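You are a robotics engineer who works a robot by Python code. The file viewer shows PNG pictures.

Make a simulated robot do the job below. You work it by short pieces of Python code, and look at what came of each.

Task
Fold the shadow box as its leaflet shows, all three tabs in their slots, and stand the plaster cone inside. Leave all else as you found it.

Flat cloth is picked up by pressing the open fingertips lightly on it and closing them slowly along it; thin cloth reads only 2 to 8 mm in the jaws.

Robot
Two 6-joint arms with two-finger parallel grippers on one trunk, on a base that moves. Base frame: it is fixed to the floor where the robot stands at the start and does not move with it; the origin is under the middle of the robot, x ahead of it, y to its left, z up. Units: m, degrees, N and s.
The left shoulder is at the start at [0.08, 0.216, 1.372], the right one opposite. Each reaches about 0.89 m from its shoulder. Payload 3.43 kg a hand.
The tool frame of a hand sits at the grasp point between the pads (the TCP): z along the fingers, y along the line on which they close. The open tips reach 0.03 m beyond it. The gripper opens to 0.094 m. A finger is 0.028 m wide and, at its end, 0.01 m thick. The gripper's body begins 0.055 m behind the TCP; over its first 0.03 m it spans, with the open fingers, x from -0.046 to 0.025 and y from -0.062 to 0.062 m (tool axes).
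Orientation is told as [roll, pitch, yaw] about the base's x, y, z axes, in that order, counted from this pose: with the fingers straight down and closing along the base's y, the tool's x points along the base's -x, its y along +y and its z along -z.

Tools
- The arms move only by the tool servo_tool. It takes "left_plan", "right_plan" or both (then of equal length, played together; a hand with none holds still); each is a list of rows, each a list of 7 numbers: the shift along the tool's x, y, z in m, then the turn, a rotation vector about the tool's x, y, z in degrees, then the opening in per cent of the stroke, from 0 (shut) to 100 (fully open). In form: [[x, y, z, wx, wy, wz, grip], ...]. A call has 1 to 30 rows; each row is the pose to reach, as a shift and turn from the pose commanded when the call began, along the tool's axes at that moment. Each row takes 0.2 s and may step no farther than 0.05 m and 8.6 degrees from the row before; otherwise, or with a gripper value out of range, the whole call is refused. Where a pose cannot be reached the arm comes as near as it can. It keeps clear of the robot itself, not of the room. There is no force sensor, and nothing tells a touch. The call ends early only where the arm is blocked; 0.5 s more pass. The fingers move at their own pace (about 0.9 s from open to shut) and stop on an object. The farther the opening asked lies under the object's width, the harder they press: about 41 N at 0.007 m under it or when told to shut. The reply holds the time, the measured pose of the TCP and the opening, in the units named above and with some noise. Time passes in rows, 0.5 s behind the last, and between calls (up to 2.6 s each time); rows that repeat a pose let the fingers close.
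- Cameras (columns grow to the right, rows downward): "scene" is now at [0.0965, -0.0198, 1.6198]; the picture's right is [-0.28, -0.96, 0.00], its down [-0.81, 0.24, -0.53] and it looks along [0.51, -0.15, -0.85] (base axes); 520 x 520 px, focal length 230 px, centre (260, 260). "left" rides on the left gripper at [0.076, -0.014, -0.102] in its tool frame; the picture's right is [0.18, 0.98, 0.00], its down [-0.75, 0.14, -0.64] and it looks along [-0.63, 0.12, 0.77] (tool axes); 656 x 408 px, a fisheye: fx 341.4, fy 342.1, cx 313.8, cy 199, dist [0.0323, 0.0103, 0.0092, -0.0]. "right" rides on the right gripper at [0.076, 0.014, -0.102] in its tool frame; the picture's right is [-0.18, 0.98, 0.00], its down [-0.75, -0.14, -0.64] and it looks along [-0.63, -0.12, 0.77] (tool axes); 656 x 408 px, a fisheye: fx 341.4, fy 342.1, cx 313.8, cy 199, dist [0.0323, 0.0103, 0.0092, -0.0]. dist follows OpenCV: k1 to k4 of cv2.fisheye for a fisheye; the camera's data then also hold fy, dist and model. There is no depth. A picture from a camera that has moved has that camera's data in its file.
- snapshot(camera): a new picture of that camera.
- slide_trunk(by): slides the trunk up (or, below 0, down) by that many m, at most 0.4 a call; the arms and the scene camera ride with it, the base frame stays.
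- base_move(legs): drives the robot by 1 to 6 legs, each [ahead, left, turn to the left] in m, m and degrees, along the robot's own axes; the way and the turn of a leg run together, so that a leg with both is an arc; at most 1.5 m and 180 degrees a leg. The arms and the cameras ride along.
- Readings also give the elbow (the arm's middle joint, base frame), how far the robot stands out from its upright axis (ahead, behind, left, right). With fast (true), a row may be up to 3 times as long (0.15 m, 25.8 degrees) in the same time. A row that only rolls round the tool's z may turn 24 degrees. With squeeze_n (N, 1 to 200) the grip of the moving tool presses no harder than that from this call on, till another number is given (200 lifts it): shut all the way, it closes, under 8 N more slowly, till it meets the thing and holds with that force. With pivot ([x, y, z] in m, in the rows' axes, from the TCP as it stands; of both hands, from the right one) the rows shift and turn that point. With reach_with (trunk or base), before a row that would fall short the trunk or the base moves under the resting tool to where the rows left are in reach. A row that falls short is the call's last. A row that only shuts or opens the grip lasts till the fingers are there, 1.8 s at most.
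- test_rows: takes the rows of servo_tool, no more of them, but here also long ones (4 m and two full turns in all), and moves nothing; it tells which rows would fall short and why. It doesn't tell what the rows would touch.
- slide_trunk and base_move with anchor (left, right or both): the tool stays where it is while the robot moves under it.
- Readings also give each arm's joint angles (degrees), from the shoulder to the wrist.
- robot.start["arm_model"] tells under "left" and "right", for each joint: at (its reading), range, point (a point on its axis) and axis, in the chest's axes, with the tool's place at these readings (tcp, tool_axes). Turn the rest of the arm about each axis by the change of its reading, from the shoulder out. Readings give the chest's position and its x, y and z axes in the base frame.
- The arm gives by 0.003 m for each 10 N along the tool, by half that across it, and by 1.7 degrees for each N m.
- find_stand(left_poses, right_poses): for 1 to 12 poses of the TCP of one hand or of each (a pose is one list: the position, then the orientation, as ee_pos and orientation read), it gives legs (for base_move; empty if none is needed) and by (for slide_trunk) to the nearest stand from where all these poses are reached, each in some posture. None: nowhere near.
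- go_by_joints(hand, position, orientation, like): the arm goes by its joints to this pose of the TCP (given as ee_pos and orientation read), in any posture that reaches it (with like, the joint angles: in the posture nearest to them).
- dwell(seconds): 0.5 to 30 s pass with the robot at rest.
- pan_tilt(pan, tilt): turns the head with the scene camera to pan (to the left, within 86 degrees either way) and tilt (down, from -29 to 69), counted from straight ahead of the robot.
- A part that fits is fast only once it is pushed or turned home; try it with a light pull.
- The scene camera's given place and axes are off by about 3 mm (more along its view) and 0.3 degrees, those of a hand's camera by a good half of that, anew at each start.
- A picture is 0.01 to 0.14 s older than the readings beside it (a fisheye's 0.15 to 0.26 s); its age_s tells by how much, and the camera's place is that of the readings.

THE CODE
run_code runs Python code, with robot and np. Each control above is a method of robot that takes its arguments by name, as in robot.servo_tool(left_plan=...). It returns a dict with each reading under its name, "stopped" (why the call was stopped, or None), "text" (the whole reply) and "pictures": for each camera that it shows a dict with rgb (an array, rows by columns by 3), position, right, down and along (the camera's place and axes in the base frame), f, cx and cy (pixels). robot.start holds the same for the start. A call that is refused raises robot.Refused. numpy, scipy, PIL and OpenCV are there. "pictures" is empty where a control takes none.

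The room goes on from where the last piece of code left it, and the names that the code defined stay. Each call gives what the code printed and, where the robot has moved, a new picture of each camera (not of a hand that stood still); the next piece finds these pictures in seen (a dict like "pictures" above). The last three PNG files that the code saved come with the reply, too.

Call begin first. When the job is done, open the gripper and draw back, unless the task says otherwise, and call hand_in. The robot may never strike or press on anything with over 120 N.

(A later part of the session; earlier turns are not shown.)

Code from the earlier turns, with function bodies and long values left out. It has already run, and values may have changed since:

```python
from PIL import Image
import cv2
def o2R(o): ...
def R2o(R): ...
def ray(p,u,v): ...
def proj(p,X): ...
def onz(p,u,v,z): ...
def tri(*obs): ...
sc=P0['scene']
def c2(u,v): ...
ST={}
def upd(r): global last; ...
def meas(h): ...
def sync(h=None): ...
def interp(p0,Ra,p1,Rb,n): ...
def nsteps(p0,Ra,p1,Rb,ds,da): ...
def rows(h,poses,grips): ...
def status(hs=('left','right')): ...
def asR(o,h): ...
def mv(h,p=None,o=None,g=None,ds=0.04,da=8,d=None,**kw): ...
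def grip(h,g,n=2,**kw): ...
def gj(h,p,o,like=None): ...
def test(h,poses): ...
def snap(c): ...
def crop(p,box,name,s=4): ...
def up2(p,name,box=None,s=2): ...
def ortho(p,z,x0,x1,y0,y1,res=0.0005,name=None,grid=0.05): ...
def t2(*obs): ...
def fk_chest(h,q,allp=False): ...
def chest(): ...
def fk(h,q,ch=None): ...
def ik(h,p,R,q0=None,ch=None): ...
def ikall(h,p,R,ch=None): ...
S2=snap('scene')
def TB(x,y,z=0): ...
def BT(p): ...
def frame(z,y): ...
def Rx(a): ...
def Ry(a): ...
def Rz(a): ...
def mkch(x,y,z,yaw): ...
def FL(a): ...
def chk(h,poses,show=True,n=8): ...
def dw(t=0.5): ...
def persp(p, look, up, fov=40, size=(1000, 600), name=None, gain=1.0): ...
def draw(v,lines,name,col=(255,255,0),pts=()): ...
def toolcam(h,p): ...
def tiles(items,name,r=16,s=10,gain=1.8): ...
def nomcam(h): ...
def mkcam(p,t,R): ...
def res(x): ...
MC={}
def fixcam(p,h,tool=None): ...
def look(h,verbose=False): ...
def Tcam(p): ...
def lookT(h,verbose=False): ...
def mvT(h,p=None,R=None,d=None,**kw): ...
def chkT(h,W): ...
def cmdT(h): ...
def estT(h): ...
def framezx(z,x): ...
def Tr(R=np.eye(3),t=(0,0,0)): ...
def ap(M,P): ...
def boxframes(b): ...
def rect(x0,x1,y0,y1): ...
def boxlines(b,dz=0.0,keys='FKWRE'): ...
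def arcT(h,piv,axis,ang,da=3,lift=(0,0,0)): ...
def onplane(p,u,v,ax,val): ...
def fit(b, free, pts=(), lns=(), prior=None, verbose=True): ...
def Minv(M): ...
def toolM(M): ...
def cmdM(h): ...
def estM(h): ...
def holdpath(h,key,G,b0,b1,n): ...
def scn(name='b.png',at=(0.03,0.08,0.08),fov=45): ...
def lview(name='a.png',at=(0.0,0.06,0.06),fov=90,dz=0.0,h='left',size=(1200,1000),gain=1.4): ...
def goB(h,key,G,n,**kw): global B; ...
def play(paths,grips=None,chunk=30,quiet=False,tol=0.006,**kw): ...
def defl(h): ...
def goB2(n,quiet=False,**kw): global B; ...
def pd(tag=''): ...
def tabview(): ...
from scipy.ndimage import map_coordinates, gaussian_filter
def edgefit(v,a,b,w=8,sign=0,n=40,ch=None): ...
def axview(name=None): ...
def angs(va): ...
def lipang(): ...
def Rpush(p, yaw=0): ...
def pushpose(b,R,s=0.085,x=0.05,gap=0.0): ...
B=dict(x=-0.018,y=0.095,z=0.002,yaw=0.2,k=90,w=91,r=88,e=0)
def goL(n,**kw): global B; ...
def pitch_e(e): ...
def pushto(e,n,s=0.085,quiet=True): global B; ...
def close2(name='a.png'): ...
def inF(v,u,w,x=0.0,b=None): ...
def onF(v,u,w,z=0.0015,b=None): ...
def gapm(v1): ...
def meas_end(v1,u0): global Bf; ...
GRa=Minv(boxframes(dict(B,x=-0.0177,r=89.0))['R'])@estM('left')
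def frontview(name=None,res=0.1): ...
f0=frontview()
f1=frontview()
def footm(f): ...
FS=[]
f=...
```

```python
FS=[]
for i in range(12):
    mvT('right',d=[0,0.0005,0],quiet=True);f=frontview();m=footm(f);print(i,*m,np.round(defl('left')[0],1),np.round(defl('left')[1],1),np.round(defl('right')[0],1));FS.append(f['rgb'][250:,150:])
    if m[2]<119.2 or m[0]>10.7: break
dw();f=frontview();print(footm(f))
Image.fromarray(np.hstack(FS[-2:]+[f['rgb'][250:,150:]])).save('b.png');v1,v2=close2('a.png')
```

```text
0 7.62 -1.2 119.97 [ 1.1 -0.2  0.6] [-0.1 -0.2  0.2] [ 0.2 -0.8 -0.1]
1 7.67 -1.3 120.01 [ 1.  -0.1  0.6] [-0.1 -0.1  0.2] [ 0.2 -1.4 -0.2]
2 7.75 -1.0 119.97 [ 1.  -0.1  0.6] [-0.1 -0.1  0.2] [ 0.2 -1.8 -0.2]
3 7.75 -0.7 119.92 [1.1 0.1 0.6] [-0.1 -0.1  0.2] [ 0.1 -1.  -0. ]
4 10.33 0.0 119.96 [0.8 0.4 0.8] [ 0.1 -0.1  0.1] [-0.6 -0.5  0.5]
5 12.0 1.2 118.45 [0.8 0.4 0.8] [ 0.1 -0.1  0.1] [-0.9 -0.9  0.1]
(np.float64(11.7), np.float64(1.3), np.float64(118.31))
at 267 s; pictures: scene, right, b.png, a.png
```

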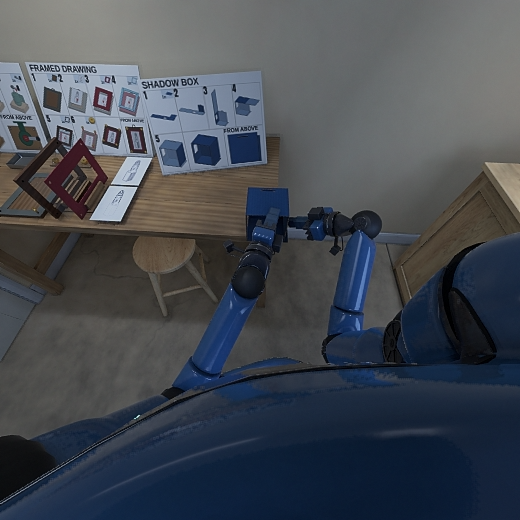

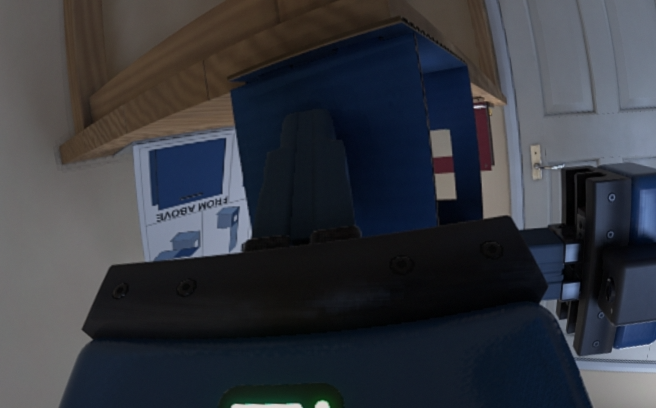

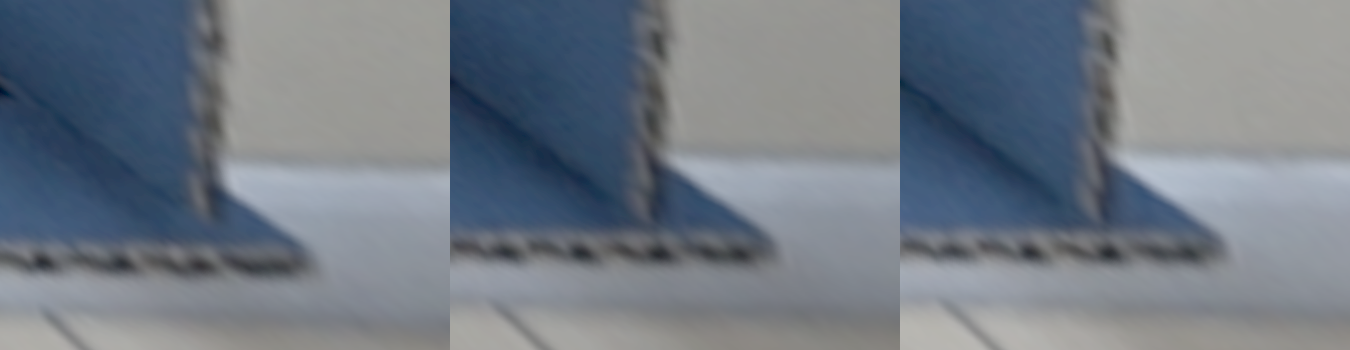

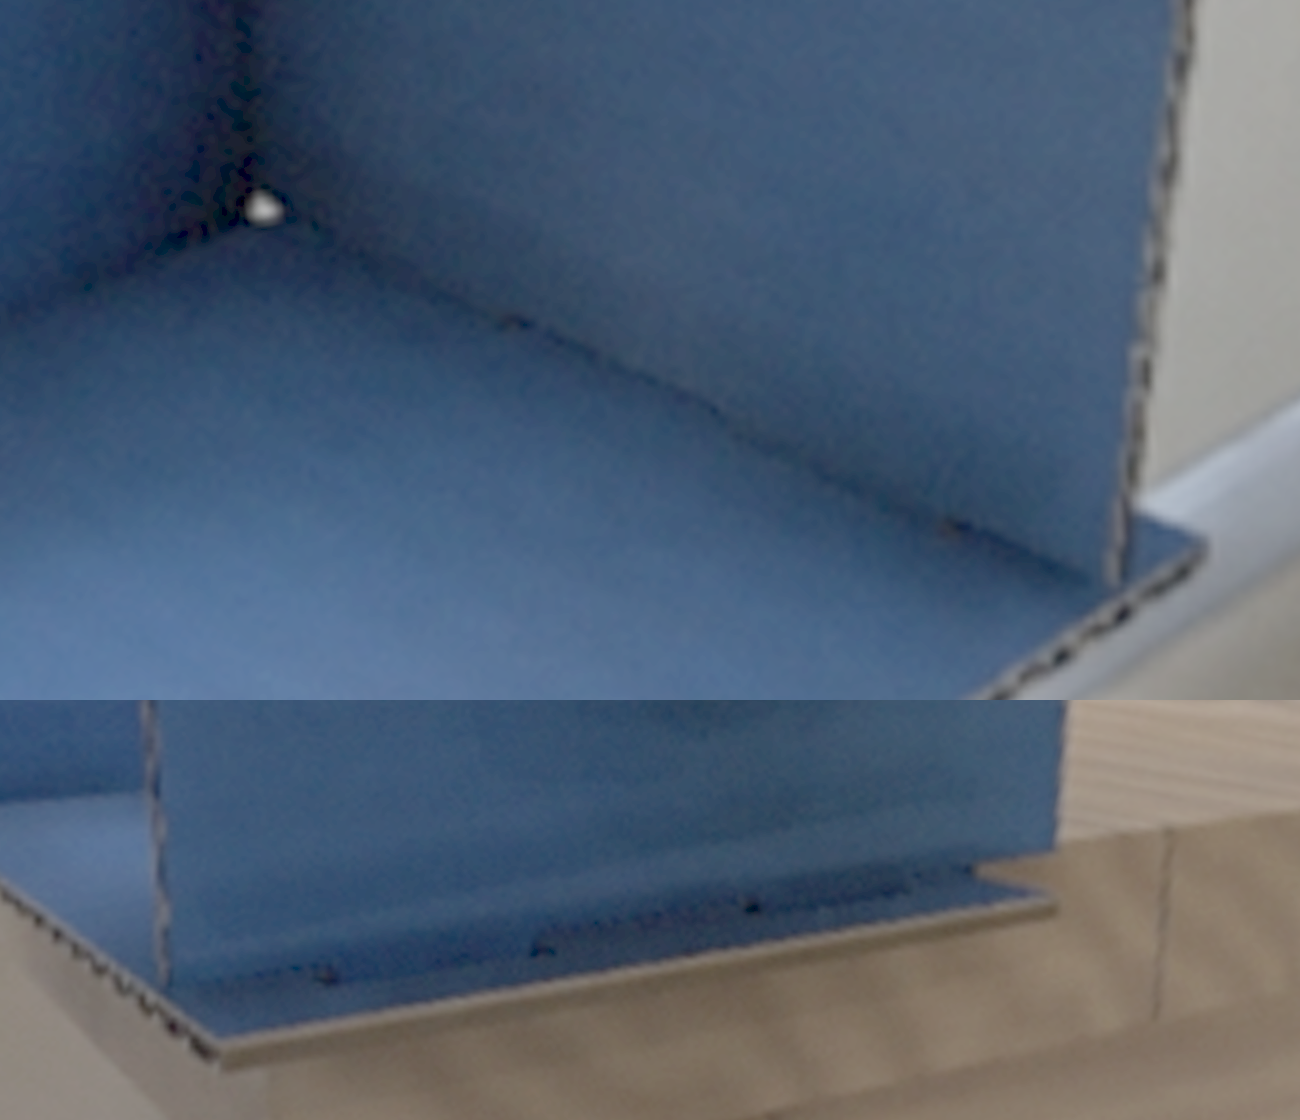

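```python
FS=[]
for r in(89.6,90.2,90.7):
    goL(2,r=r);dw();f=frontview();print(r,*footm(f));pd();FS.append(f['rgb'][250:,150:])
    if defl('left')[0][2]>2.3: break
Image.fromarray(np.hstack(FS)).save('b.png');v1,v2=close2('a.png');vb=lview('c.png',at=(0.05,-0.01,0.06),fov=65)
```

```text
89.6 11.91 1.2 118.49
 L [ 1.2 -1.4  1.5] [-0.06 -0.16  0.17] 0.0017 | R [-0.7 -1.2  0.1] [ 0.11 -0.36  0.03] 0.0
90.2 11.96 1.0 118.33
 L [ 1.3 -1.6  2.4] [-0.35 -0.19  0.19] 0.0017 | R [-0.8 -1.3  0. ] [ 0.15 -0.39  0.03] 0.0
left vs cmd mm: cam [-0.1  1.2  0.7] ee [ 0.7 -2.1  2.2] fk [ 0.7 -1.8  2.7]
at 269 s; pictures: scene, b.png, a.png, c.png
```

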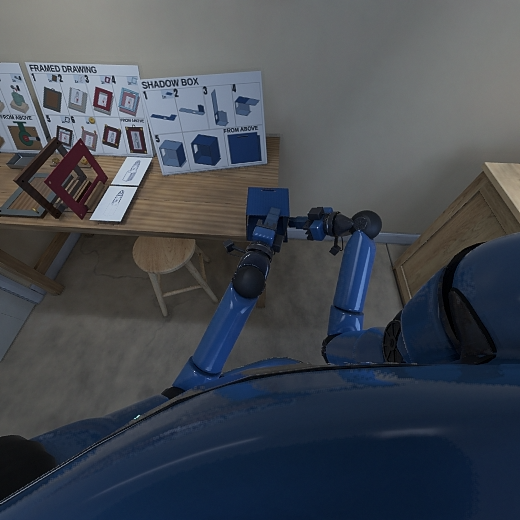

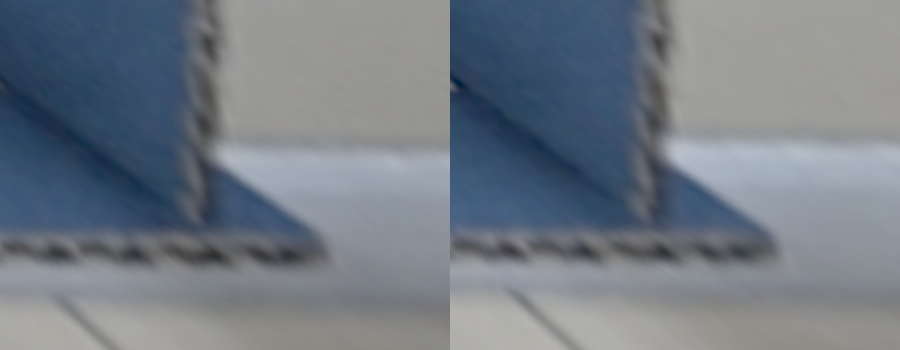

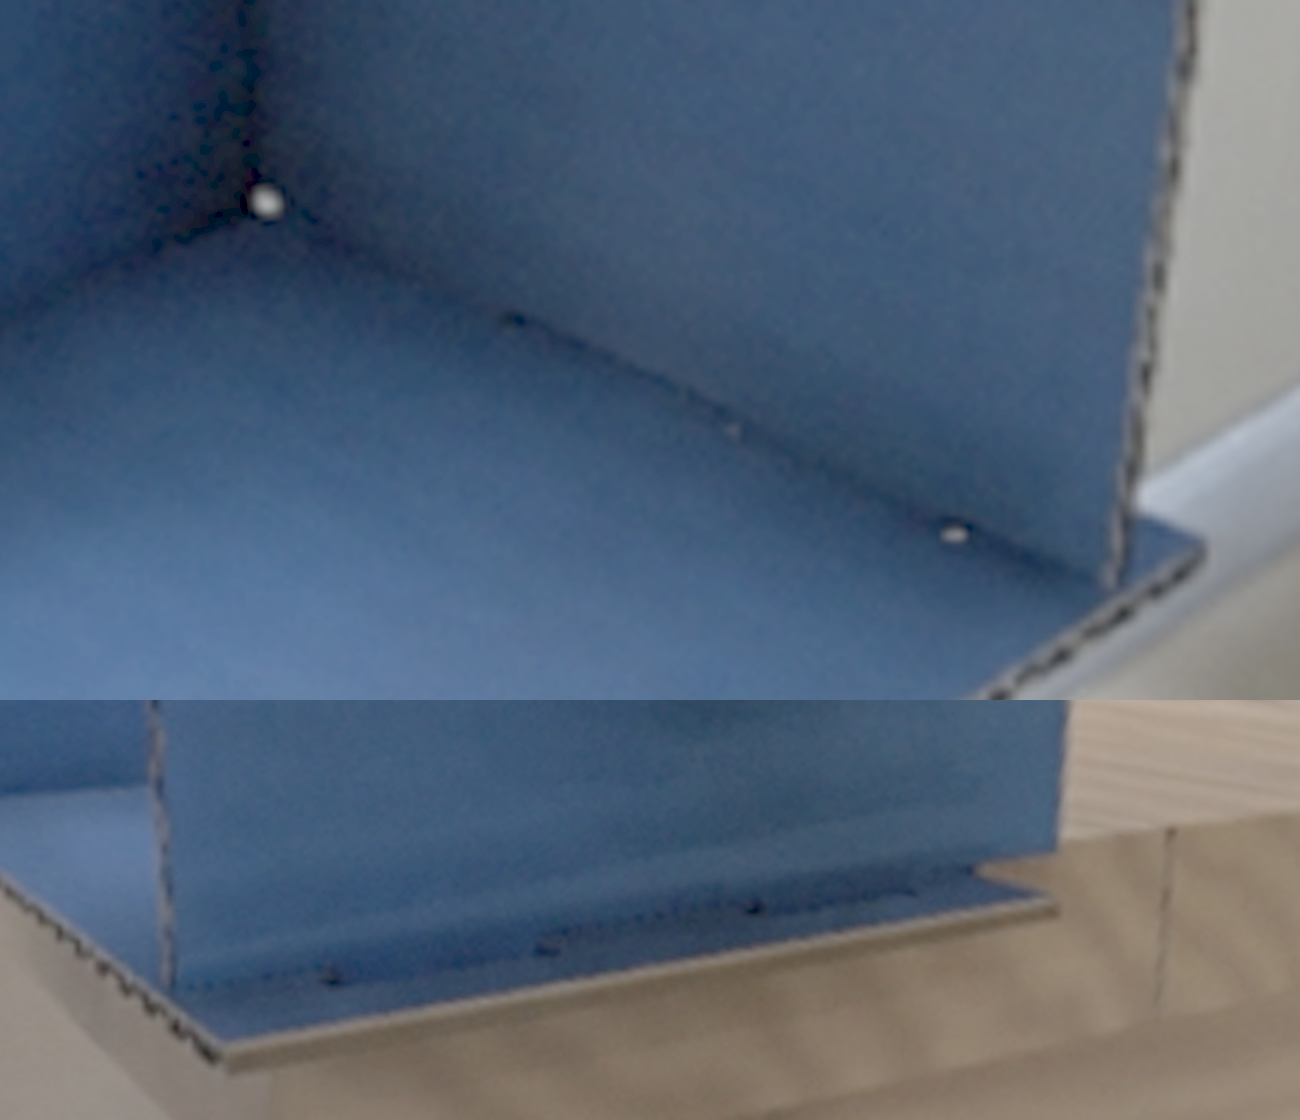

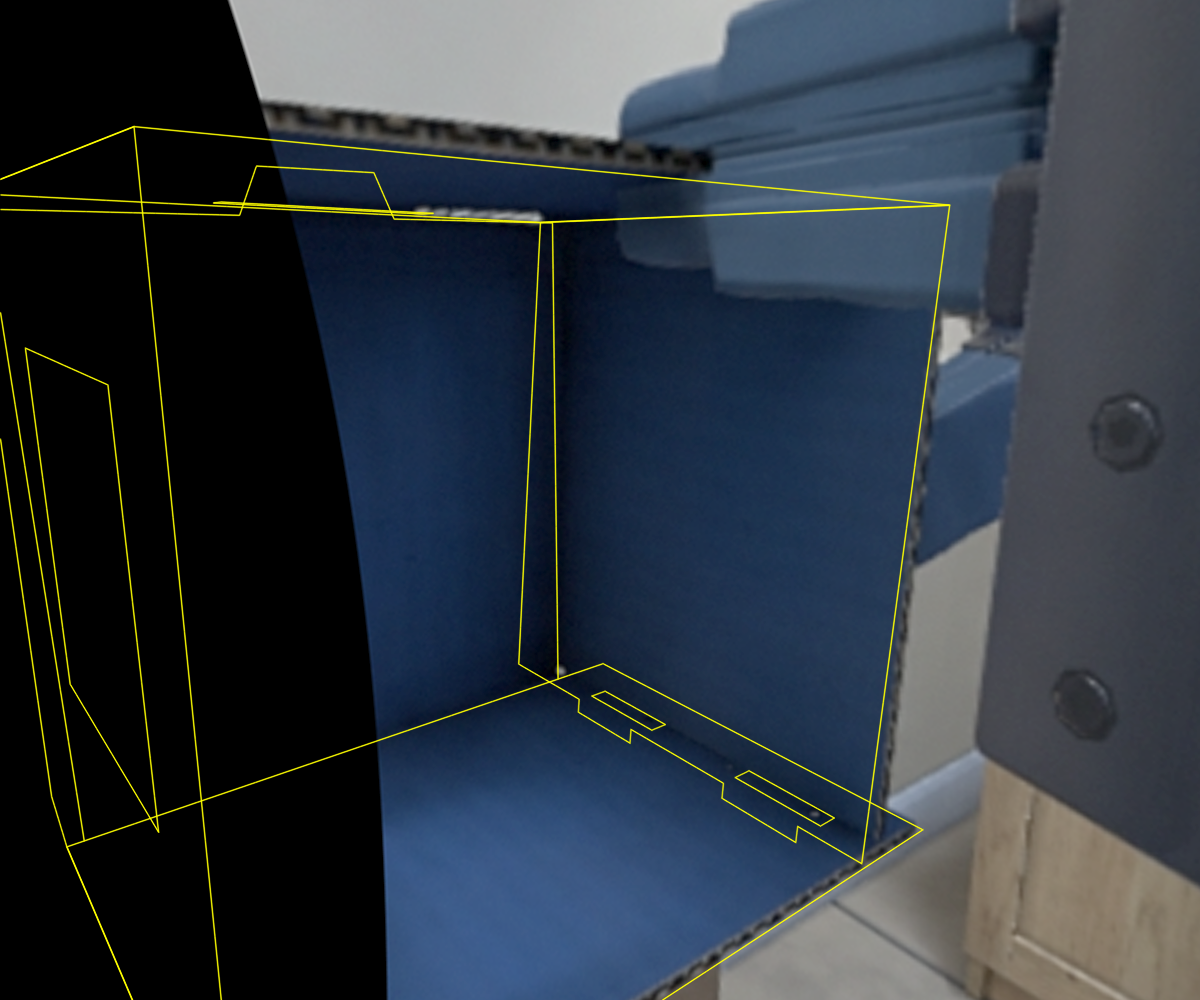

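```python
mvT('right',d=[0,-0.005,0],ds=0.001,quiet=True);dw();f=frontview();print(*footm(f));pd()
mvT('right',d=[0,-0.03,0],ds=0.01,quiet=True)
Ru=Rpush(-12,-15)
W=[([0.02,-0.10,0.03],Rpush(10,-20)),([0.025,-0.095,-0.005],Rpush(0,-12))];chkT('right',W)
for w_ in W: mvT('right',*w_,g=100,quiet=True)
dw();f2=frontview();print(*footm(f2));pd()
P=lookT('right');at=ap(boxframes(B)['F'],[0.05,-0.12,0.0])
v=persp(P,at,[0,0,1],42,(1400,600),'a.png',gain=2.6)
```

```text
12.14 1.0 118.28
 L [ 1.3 -1.6  2.4] [-0.35 -0.19  0.11] 0.0017 | R [0.6 0.2 1. ] [ 0.22 -0.45  0.12] 0.0
[ 39   5 104  81 -93 -71] margin 19 min|j6| 93 res 0.0
[ 39   9  86  91 -97 -84] margin 18 min|j6| 94 res 0.0
every row is in reach
12.4 1.4 118.08
 L [ 1.5 -1.8  2. ] [-0.34 -0.19  0.09] 0.0017 | R [-0.7  0.3 -0.3] [ 0.21 -0.45 -0.28] 0.0939
at 274 s; pictures: scene, right, a.png
```

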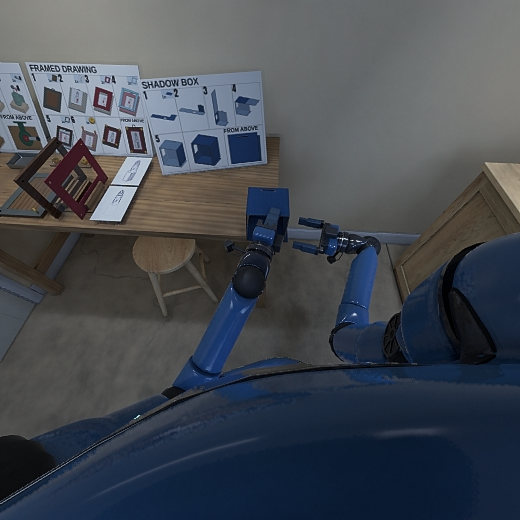

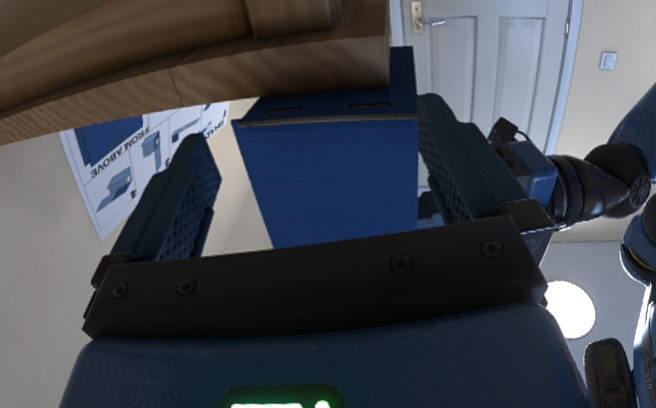

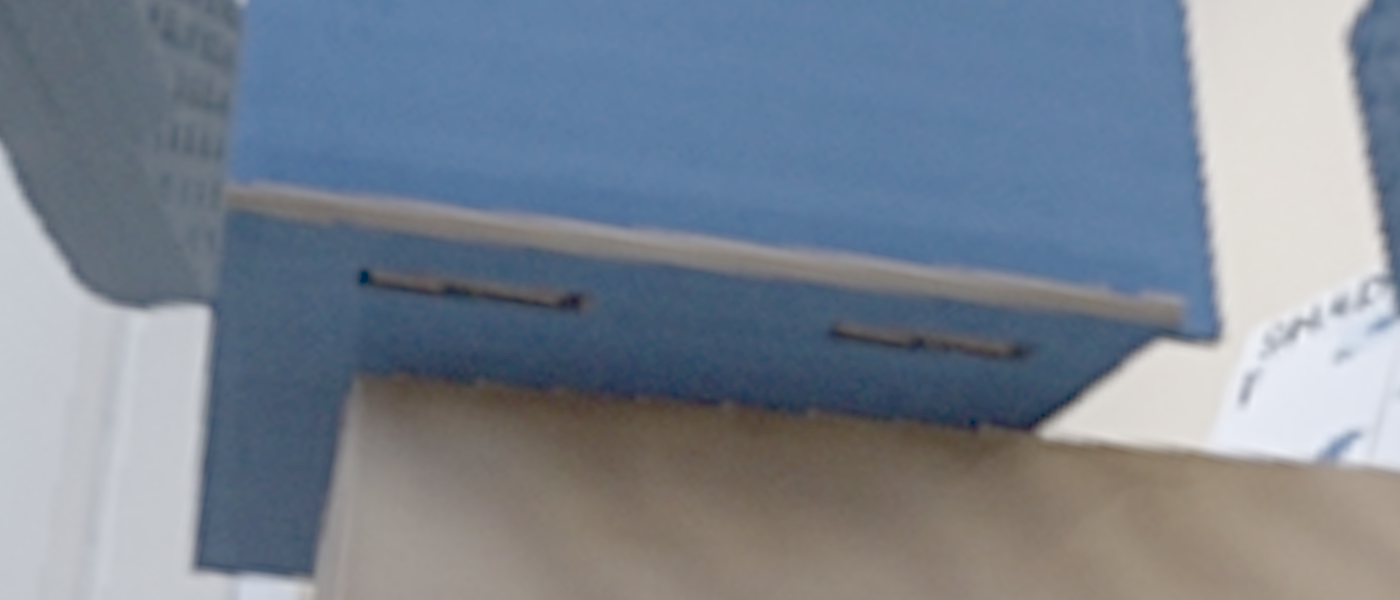

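```python
goL(2,r=89.1);dw();print(*footm(frontview()));pd()
grip('left',6,quiet=True);dw();print(*footm(frontview()))
grip('left',25,quiet=True);dw(2);f=frontview('b.png');print(*footm(f));pd()
Pb=lookT('left');vb=persp(Pb,(0.05,-0.01,0.06),[0,0,1],65,(1200,1000),'c.png',gain=1.6)
P=lookT('right');v=persp(P,at,[0,0,1],42,(1400,600),'a.png',gain=2.6)
```

```text
12.41 1.7 117.93
 L [ 1.5 -1.4  0.9] [0.02 0.05 0.21] 0.0017 | R [ 0.3 -0.1 -0.9] [ 0.15 -0.39 -0.33] 0.0939
12.39 2.3 117.25
12.3 1.5 117.25
 L [ 1.8 -0.9 -0.2] [0.04 0.1  0.21] 0.0235 | R [ 0.3 -0.1 -1. ] [ 0.16 -0.39 -0.33] 0.0939
at 280 s; pictures: scene, left, b.png, c.png, a.png
```

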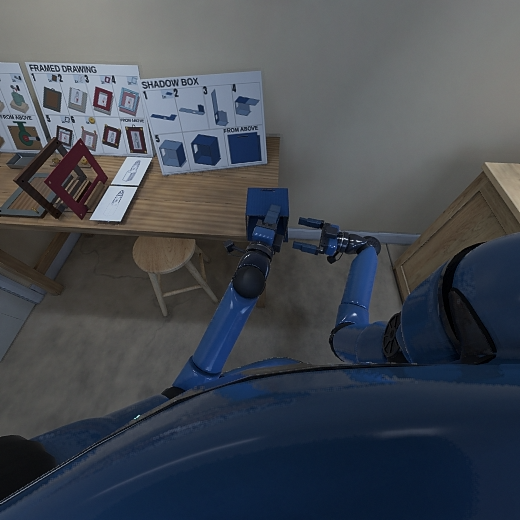

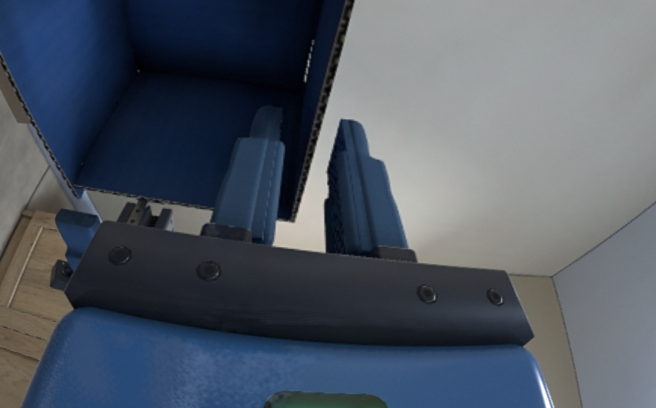

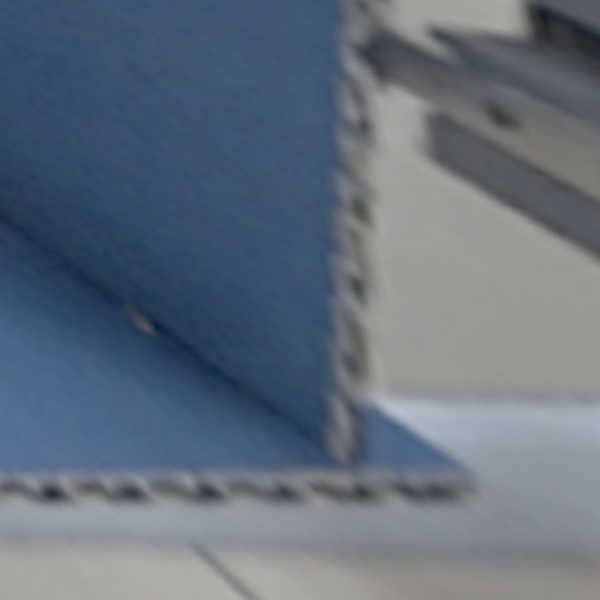

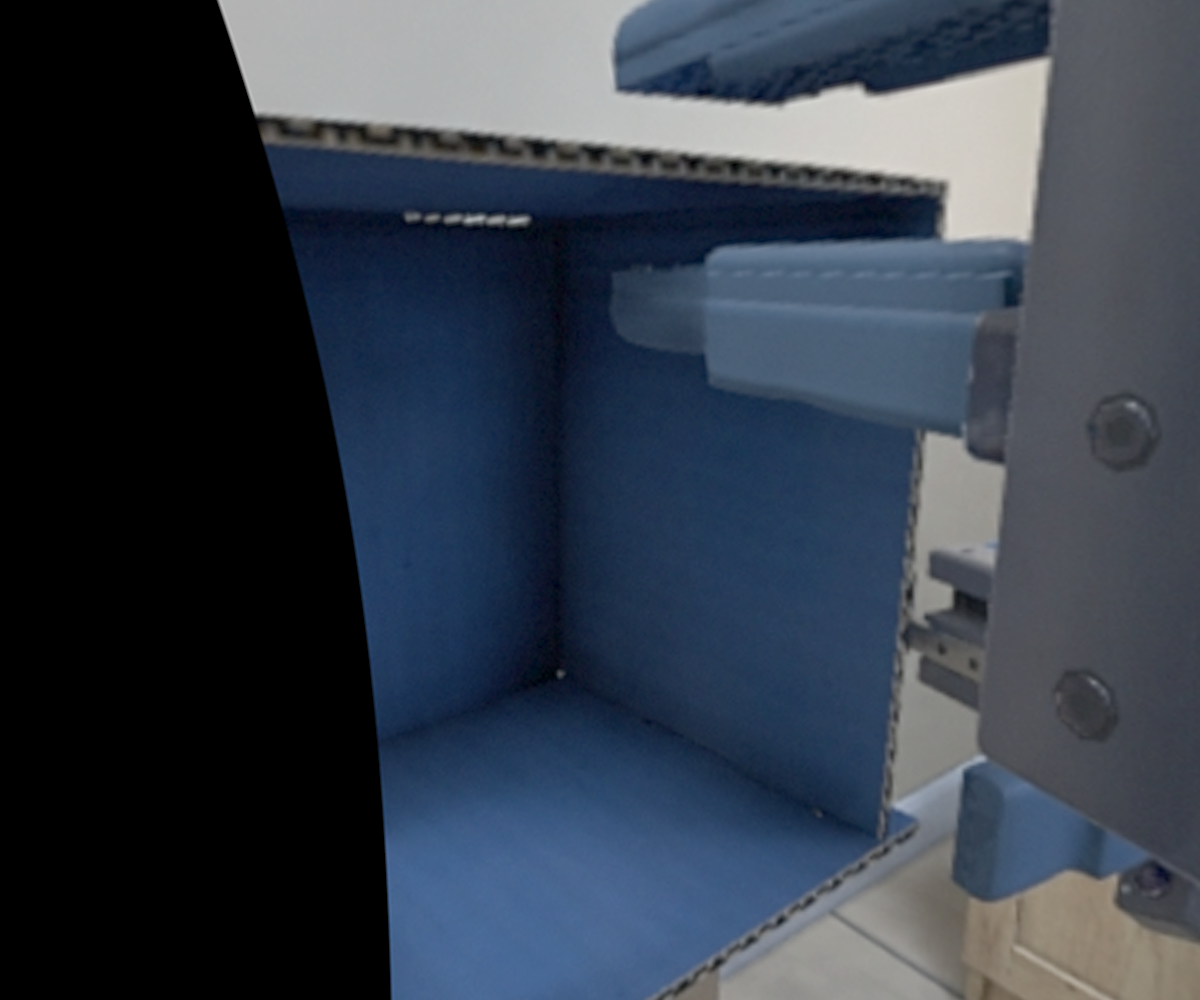

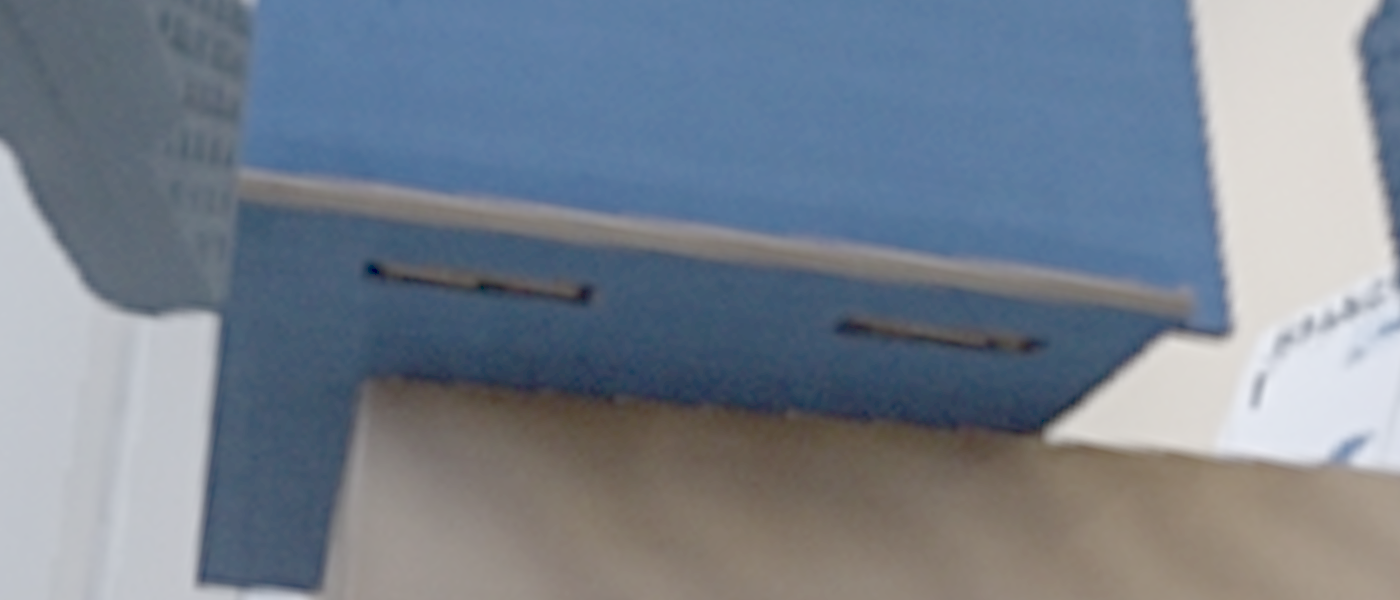

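```python
mvT('right',[0.02,-0.16,0.04],Rpush(10,-25),quiet=True)
mvT('left',d=[0,0,0.0005],quiet=True);grip('left',8,quiet=True);grip('left',0);dw();print(*footm(frontview()));pd()
mvT('left',d=[0,0,0.004],ds=0.001,quiet=True);dw(1);f=frontview('b.png');print(*footm(f));pd()
vr=lview('a.png',at=(0.04,0.0,0.05),h='right',fov=60)
```

```text
left [ 0.4396 -0.2779  0.8716] [89.9, 0.1, -124.0] gap 0.0015 err mm [ 1.4 -1.  -0.8] deg [0.  0.1 0.2] q [-48.2, 6.7, 0.0, 113.0, -27.0, -32.8, -66.8]
11.69 1.4 116.98
 L [ 1.7 -0.8 -0.5] [0.03 0.09 0.24] 0.0015 | R [0.8 0.6 1.1] [ 0.05 -0.12  0.11] 0.0939
11.89 1.7 117.16
 L [ 0.4 -0.8 -0.3] [0.05 0.17 0.22] 0.0015 | R [0.9 0.6 1. ] [ 0.05 -0.11  0.11] 0.0939
right vs cmd mm: cam [ 0.8 -1.1  1.2] ee [0.6 0.2 1. ] fk [1.5 0.4 1.1]
at 285 s; pictures: scene, right, left, b.png, a.png
```

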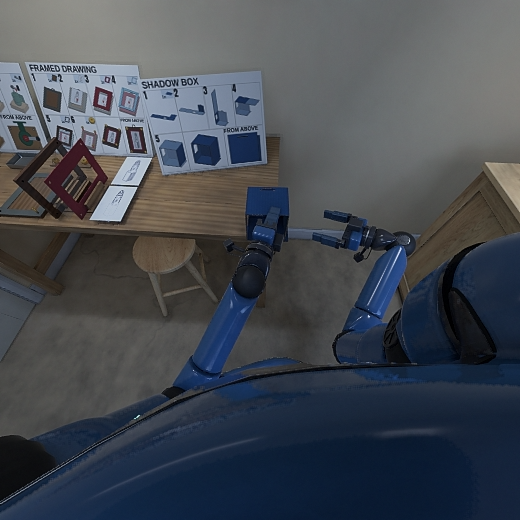

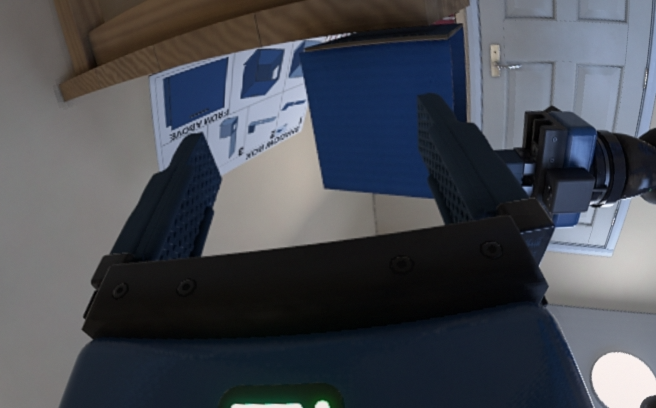

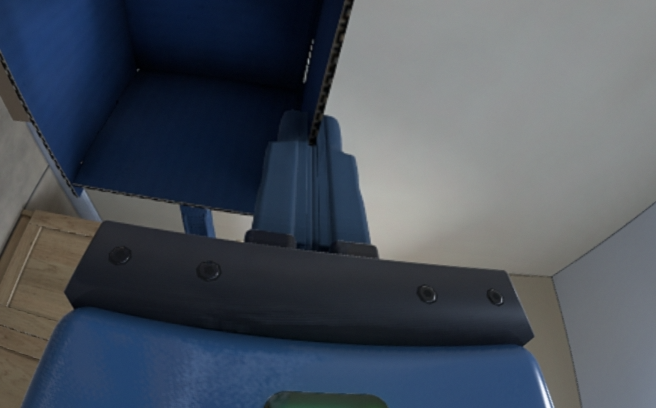

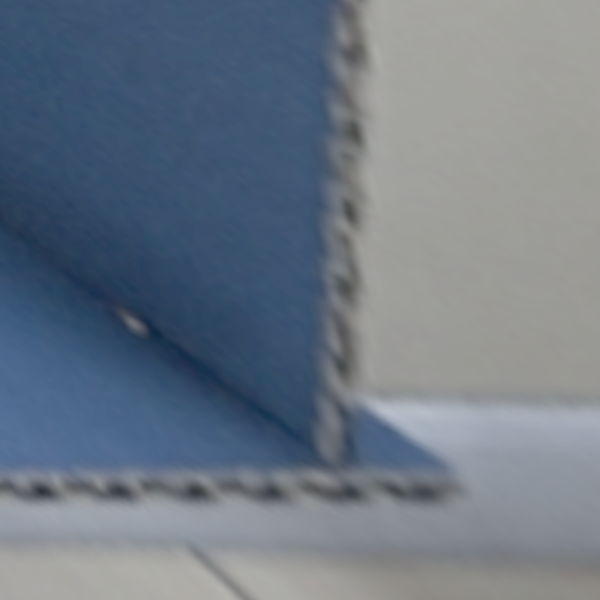

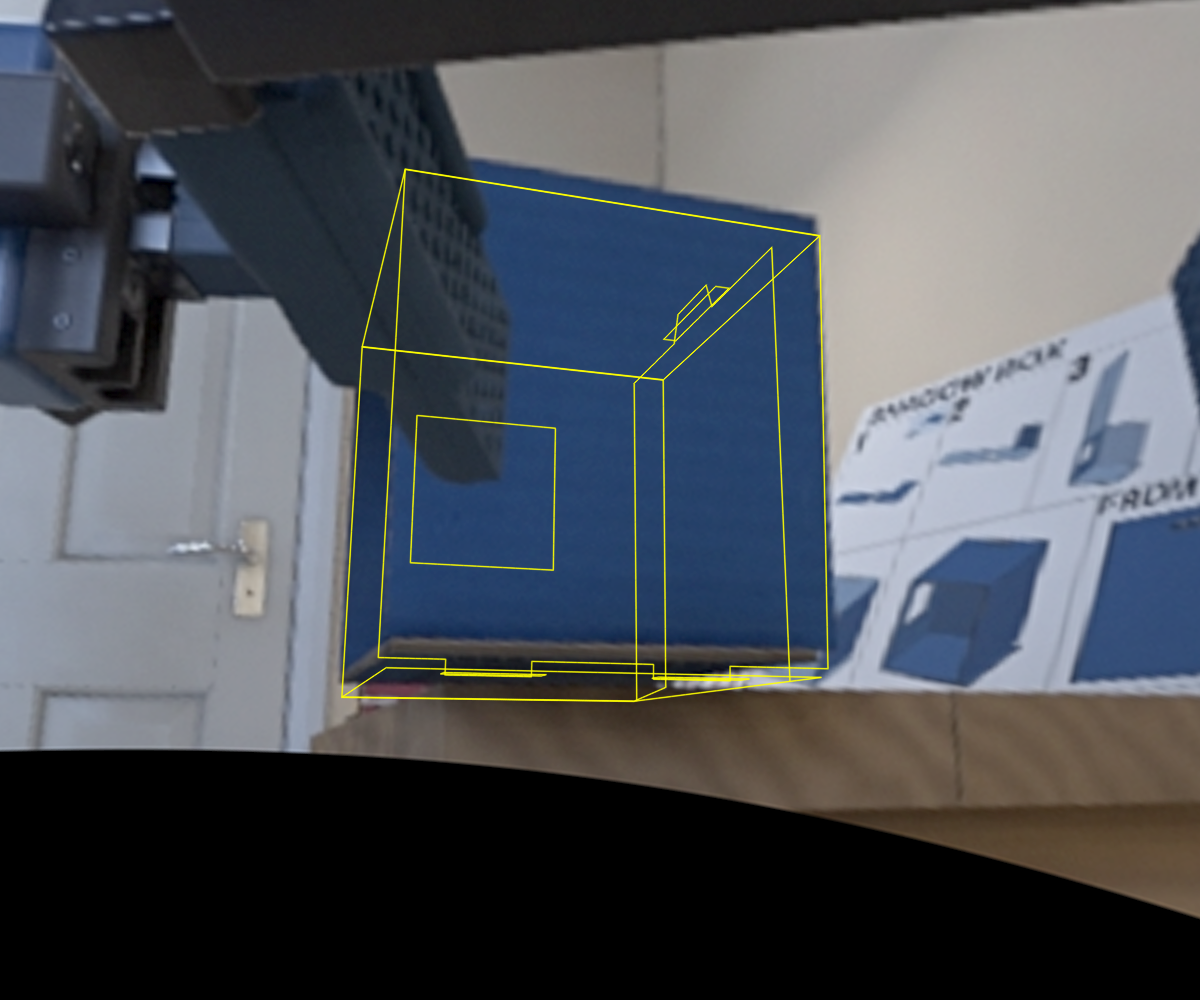

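```python
mvT('left',d=[0.04,0.08,0],ds=0.008)
mvT('left',d=[0,0,-0.0035],ds=0.001,quiet=True);dw();print(*footm(frontview()));pd()
grip('left',6,quiet=True);grip('left',25,quiet=True);dw()
B.update(x=0.0235,y=0.174,w=90.5,r=89.5,e=90.5)
p,R=cmdT('left');mvT('left',p-0.07*R[:,2],ds=0.01);dw()
vb=lview(at=(0.07,0.11,0.06),fov=65);vs=scn(at=(0.07,0.11,0.06),fov=25)
```

```text
left [ 0.5021 -0.2163  0.8757] [89.8, 0.1, -124.0] gap 0.0015 err mm [-0.5 -1.5 -0.7] deg [0.1 0.1 0.2] q [-34.7, 7.9, 0.0, 112.3, -1.3, -30.4, -89.0]
13.21 0.8 117.8
 L [ 0.9 -1.1  0.2] [0.06 0.16 0.2 ] 0.0015 | R [0.9 0.6 1. ] [ 0.05 -0.11  0.11] 0.0939
left [ 0.4444 -0.1768  0.873 ] [89.8, 0.1, -124.0] gap 0.0234 err mm [-0.3 -1.3  0.1] deg [0.1 0.1 0.2] q [-34.7, -2.6, 0.0, 124.4, -1.4, -32.0, -88.9]
left vs cmd mm: cam [ 0.1  1.  -1.2] ee [-0.6 -1.1 -0.3] fk [ 0.5 -1.2  1.2]
at 294 s; pictures: scene, left, a.png, b.png
```

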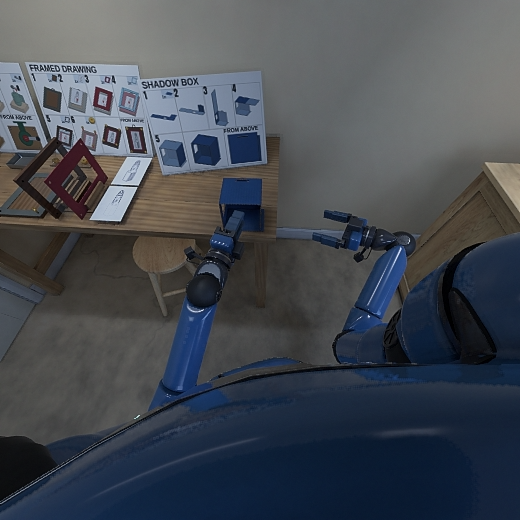

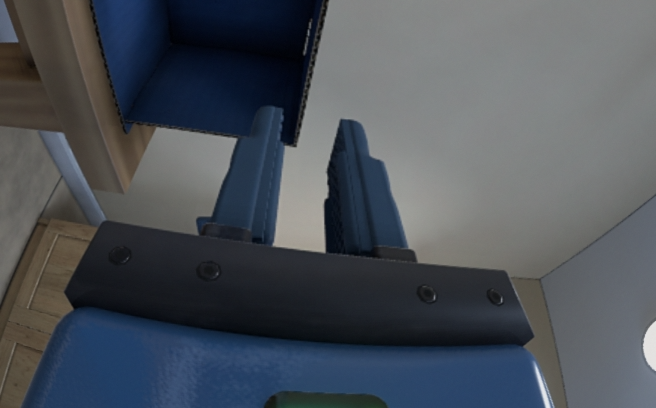

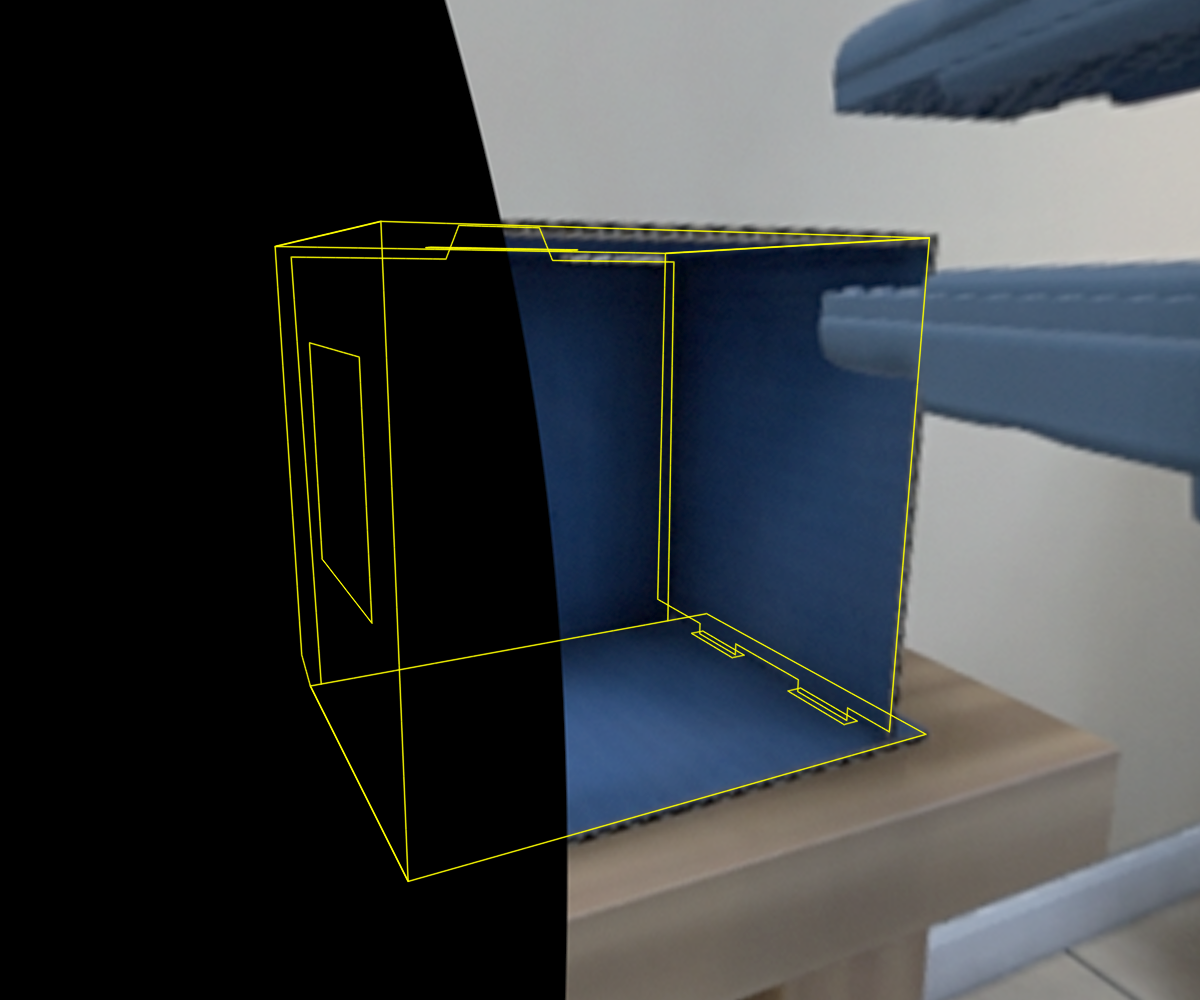

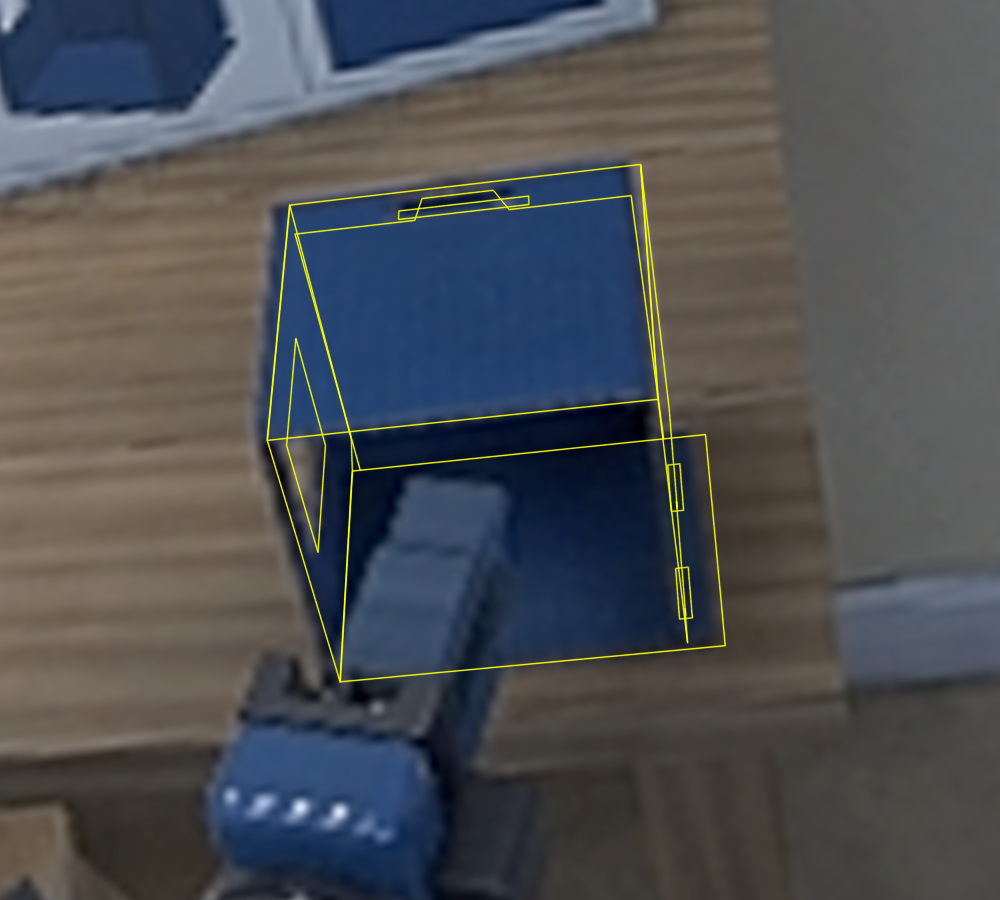

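```python
mvT('left',d=[-0.04,0.03,0.03],quiet=True,g=100)
W=[([-0.08,-0.22,0.08],Rpush(25,-50))];chkT('right',W);mvT('right',*W[0],quiet=True)
r=upd(robot.slide_trunk(by=0.25));dw();sync();status();print(ST['stands out'],BT(ST['chest position']))
r=upd(robot.pan_tilt(pan=35,tilt=55));S3=lookT('scene');Image.fromarray(S3['rgb']).resize((1040,1040),Image.BICUBIC).save('a.png')
```

```text
[  64   -7  137   67 -102  -51] margin 10 min|j6| 96 res 0.0
every row is in reach
left [ 0.4196 -0.1341  1.1542] [89.8, 0.0, -124.1] gap 0.0941 err mm [0. 0. 0.] deg [0. 0. 0.] q [-30.4, -6.9, 0.0, 135.3, 5.9, -38.8, -94.6]
right [ 0.3093 -0.4817  1.0797] [0.1, -65.3, 20.2] gap 0.0939 err mm [0. 0. 0.] deg [0. 0. 0.] q [63.7, -7.1, 0.0, 137.8, 67.3, -101.5, -50.2]
[0.512, 0.391, 0.368, 0.509] [-0.5556  0.0181  0.6009]
at 302 s; pictures: scene, right, left, a.png
```

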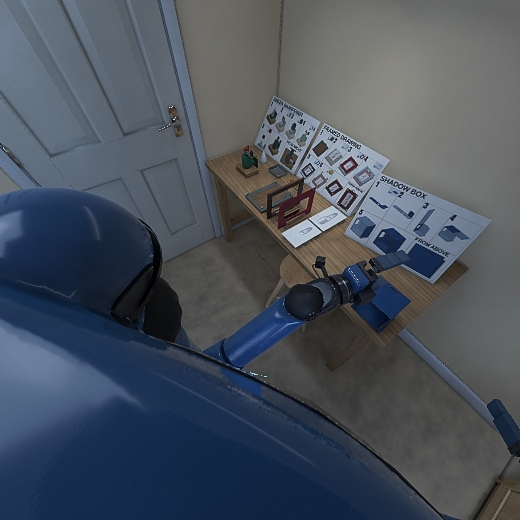

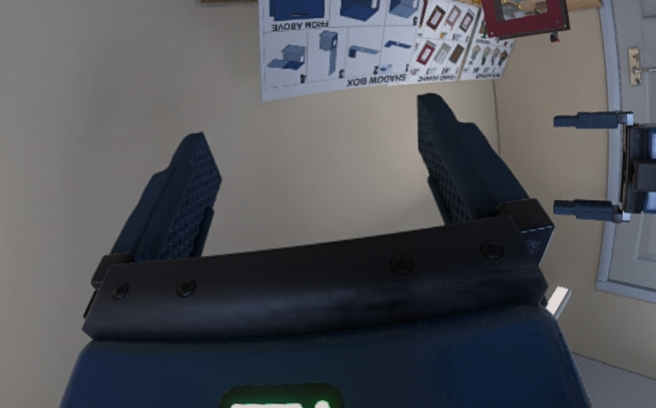

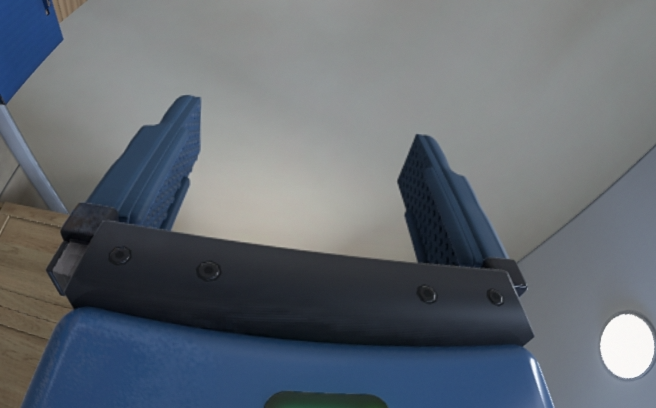

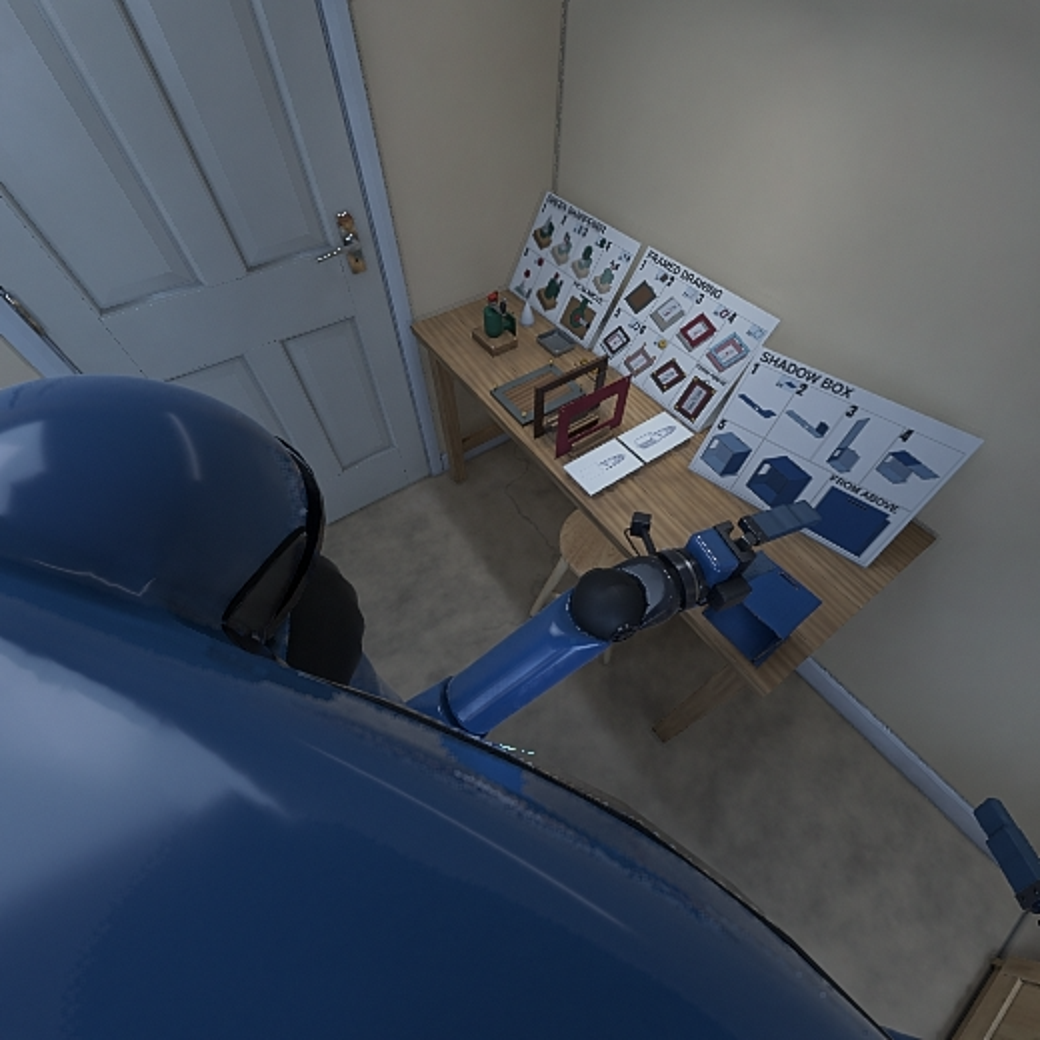

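```python
for uv in[(430,475),(330,525),(457,482),(533,615)]: print(onplane(S3,uv[0]/2,uv[1]/2,2,-0.75))
S2T=Tcam(S2);scT=Tcam(sc)
print('cone base',onplane(S3,527/2,321/2,2,0.0),'sharp base',[np.round(onplane(S3,u/2,v/2,2,0.0),3) for u,v in[(492,356),(518,346),(473,339)]])
r=upd(robot.pan_tilt(pan=86,tilt=35));S4=lookT('scene');Image.fromarray(S4['rgb']).resize((1040,1040),Image.BICUBIC).save('a.png')
r=upd(robot.pan_tilt(pan=20,tilt=55))
```

```text
[-0.0209  1.4452 -0.75  ]
[-0.4998  1.447  -0.75  ]
[ 0.058  1.338 -0.75 ]
[-0.0433  0.6232 -0.75  ]
cone base [0.3389 1.2028 0.    ] sharp base [array([0.144, 1.114, 0.   ]), array([0.237, 1.11 , 0.   ]), array([0.144, 1.221, 0.   ])]
at 306 s; pictures: scene, a.png
```

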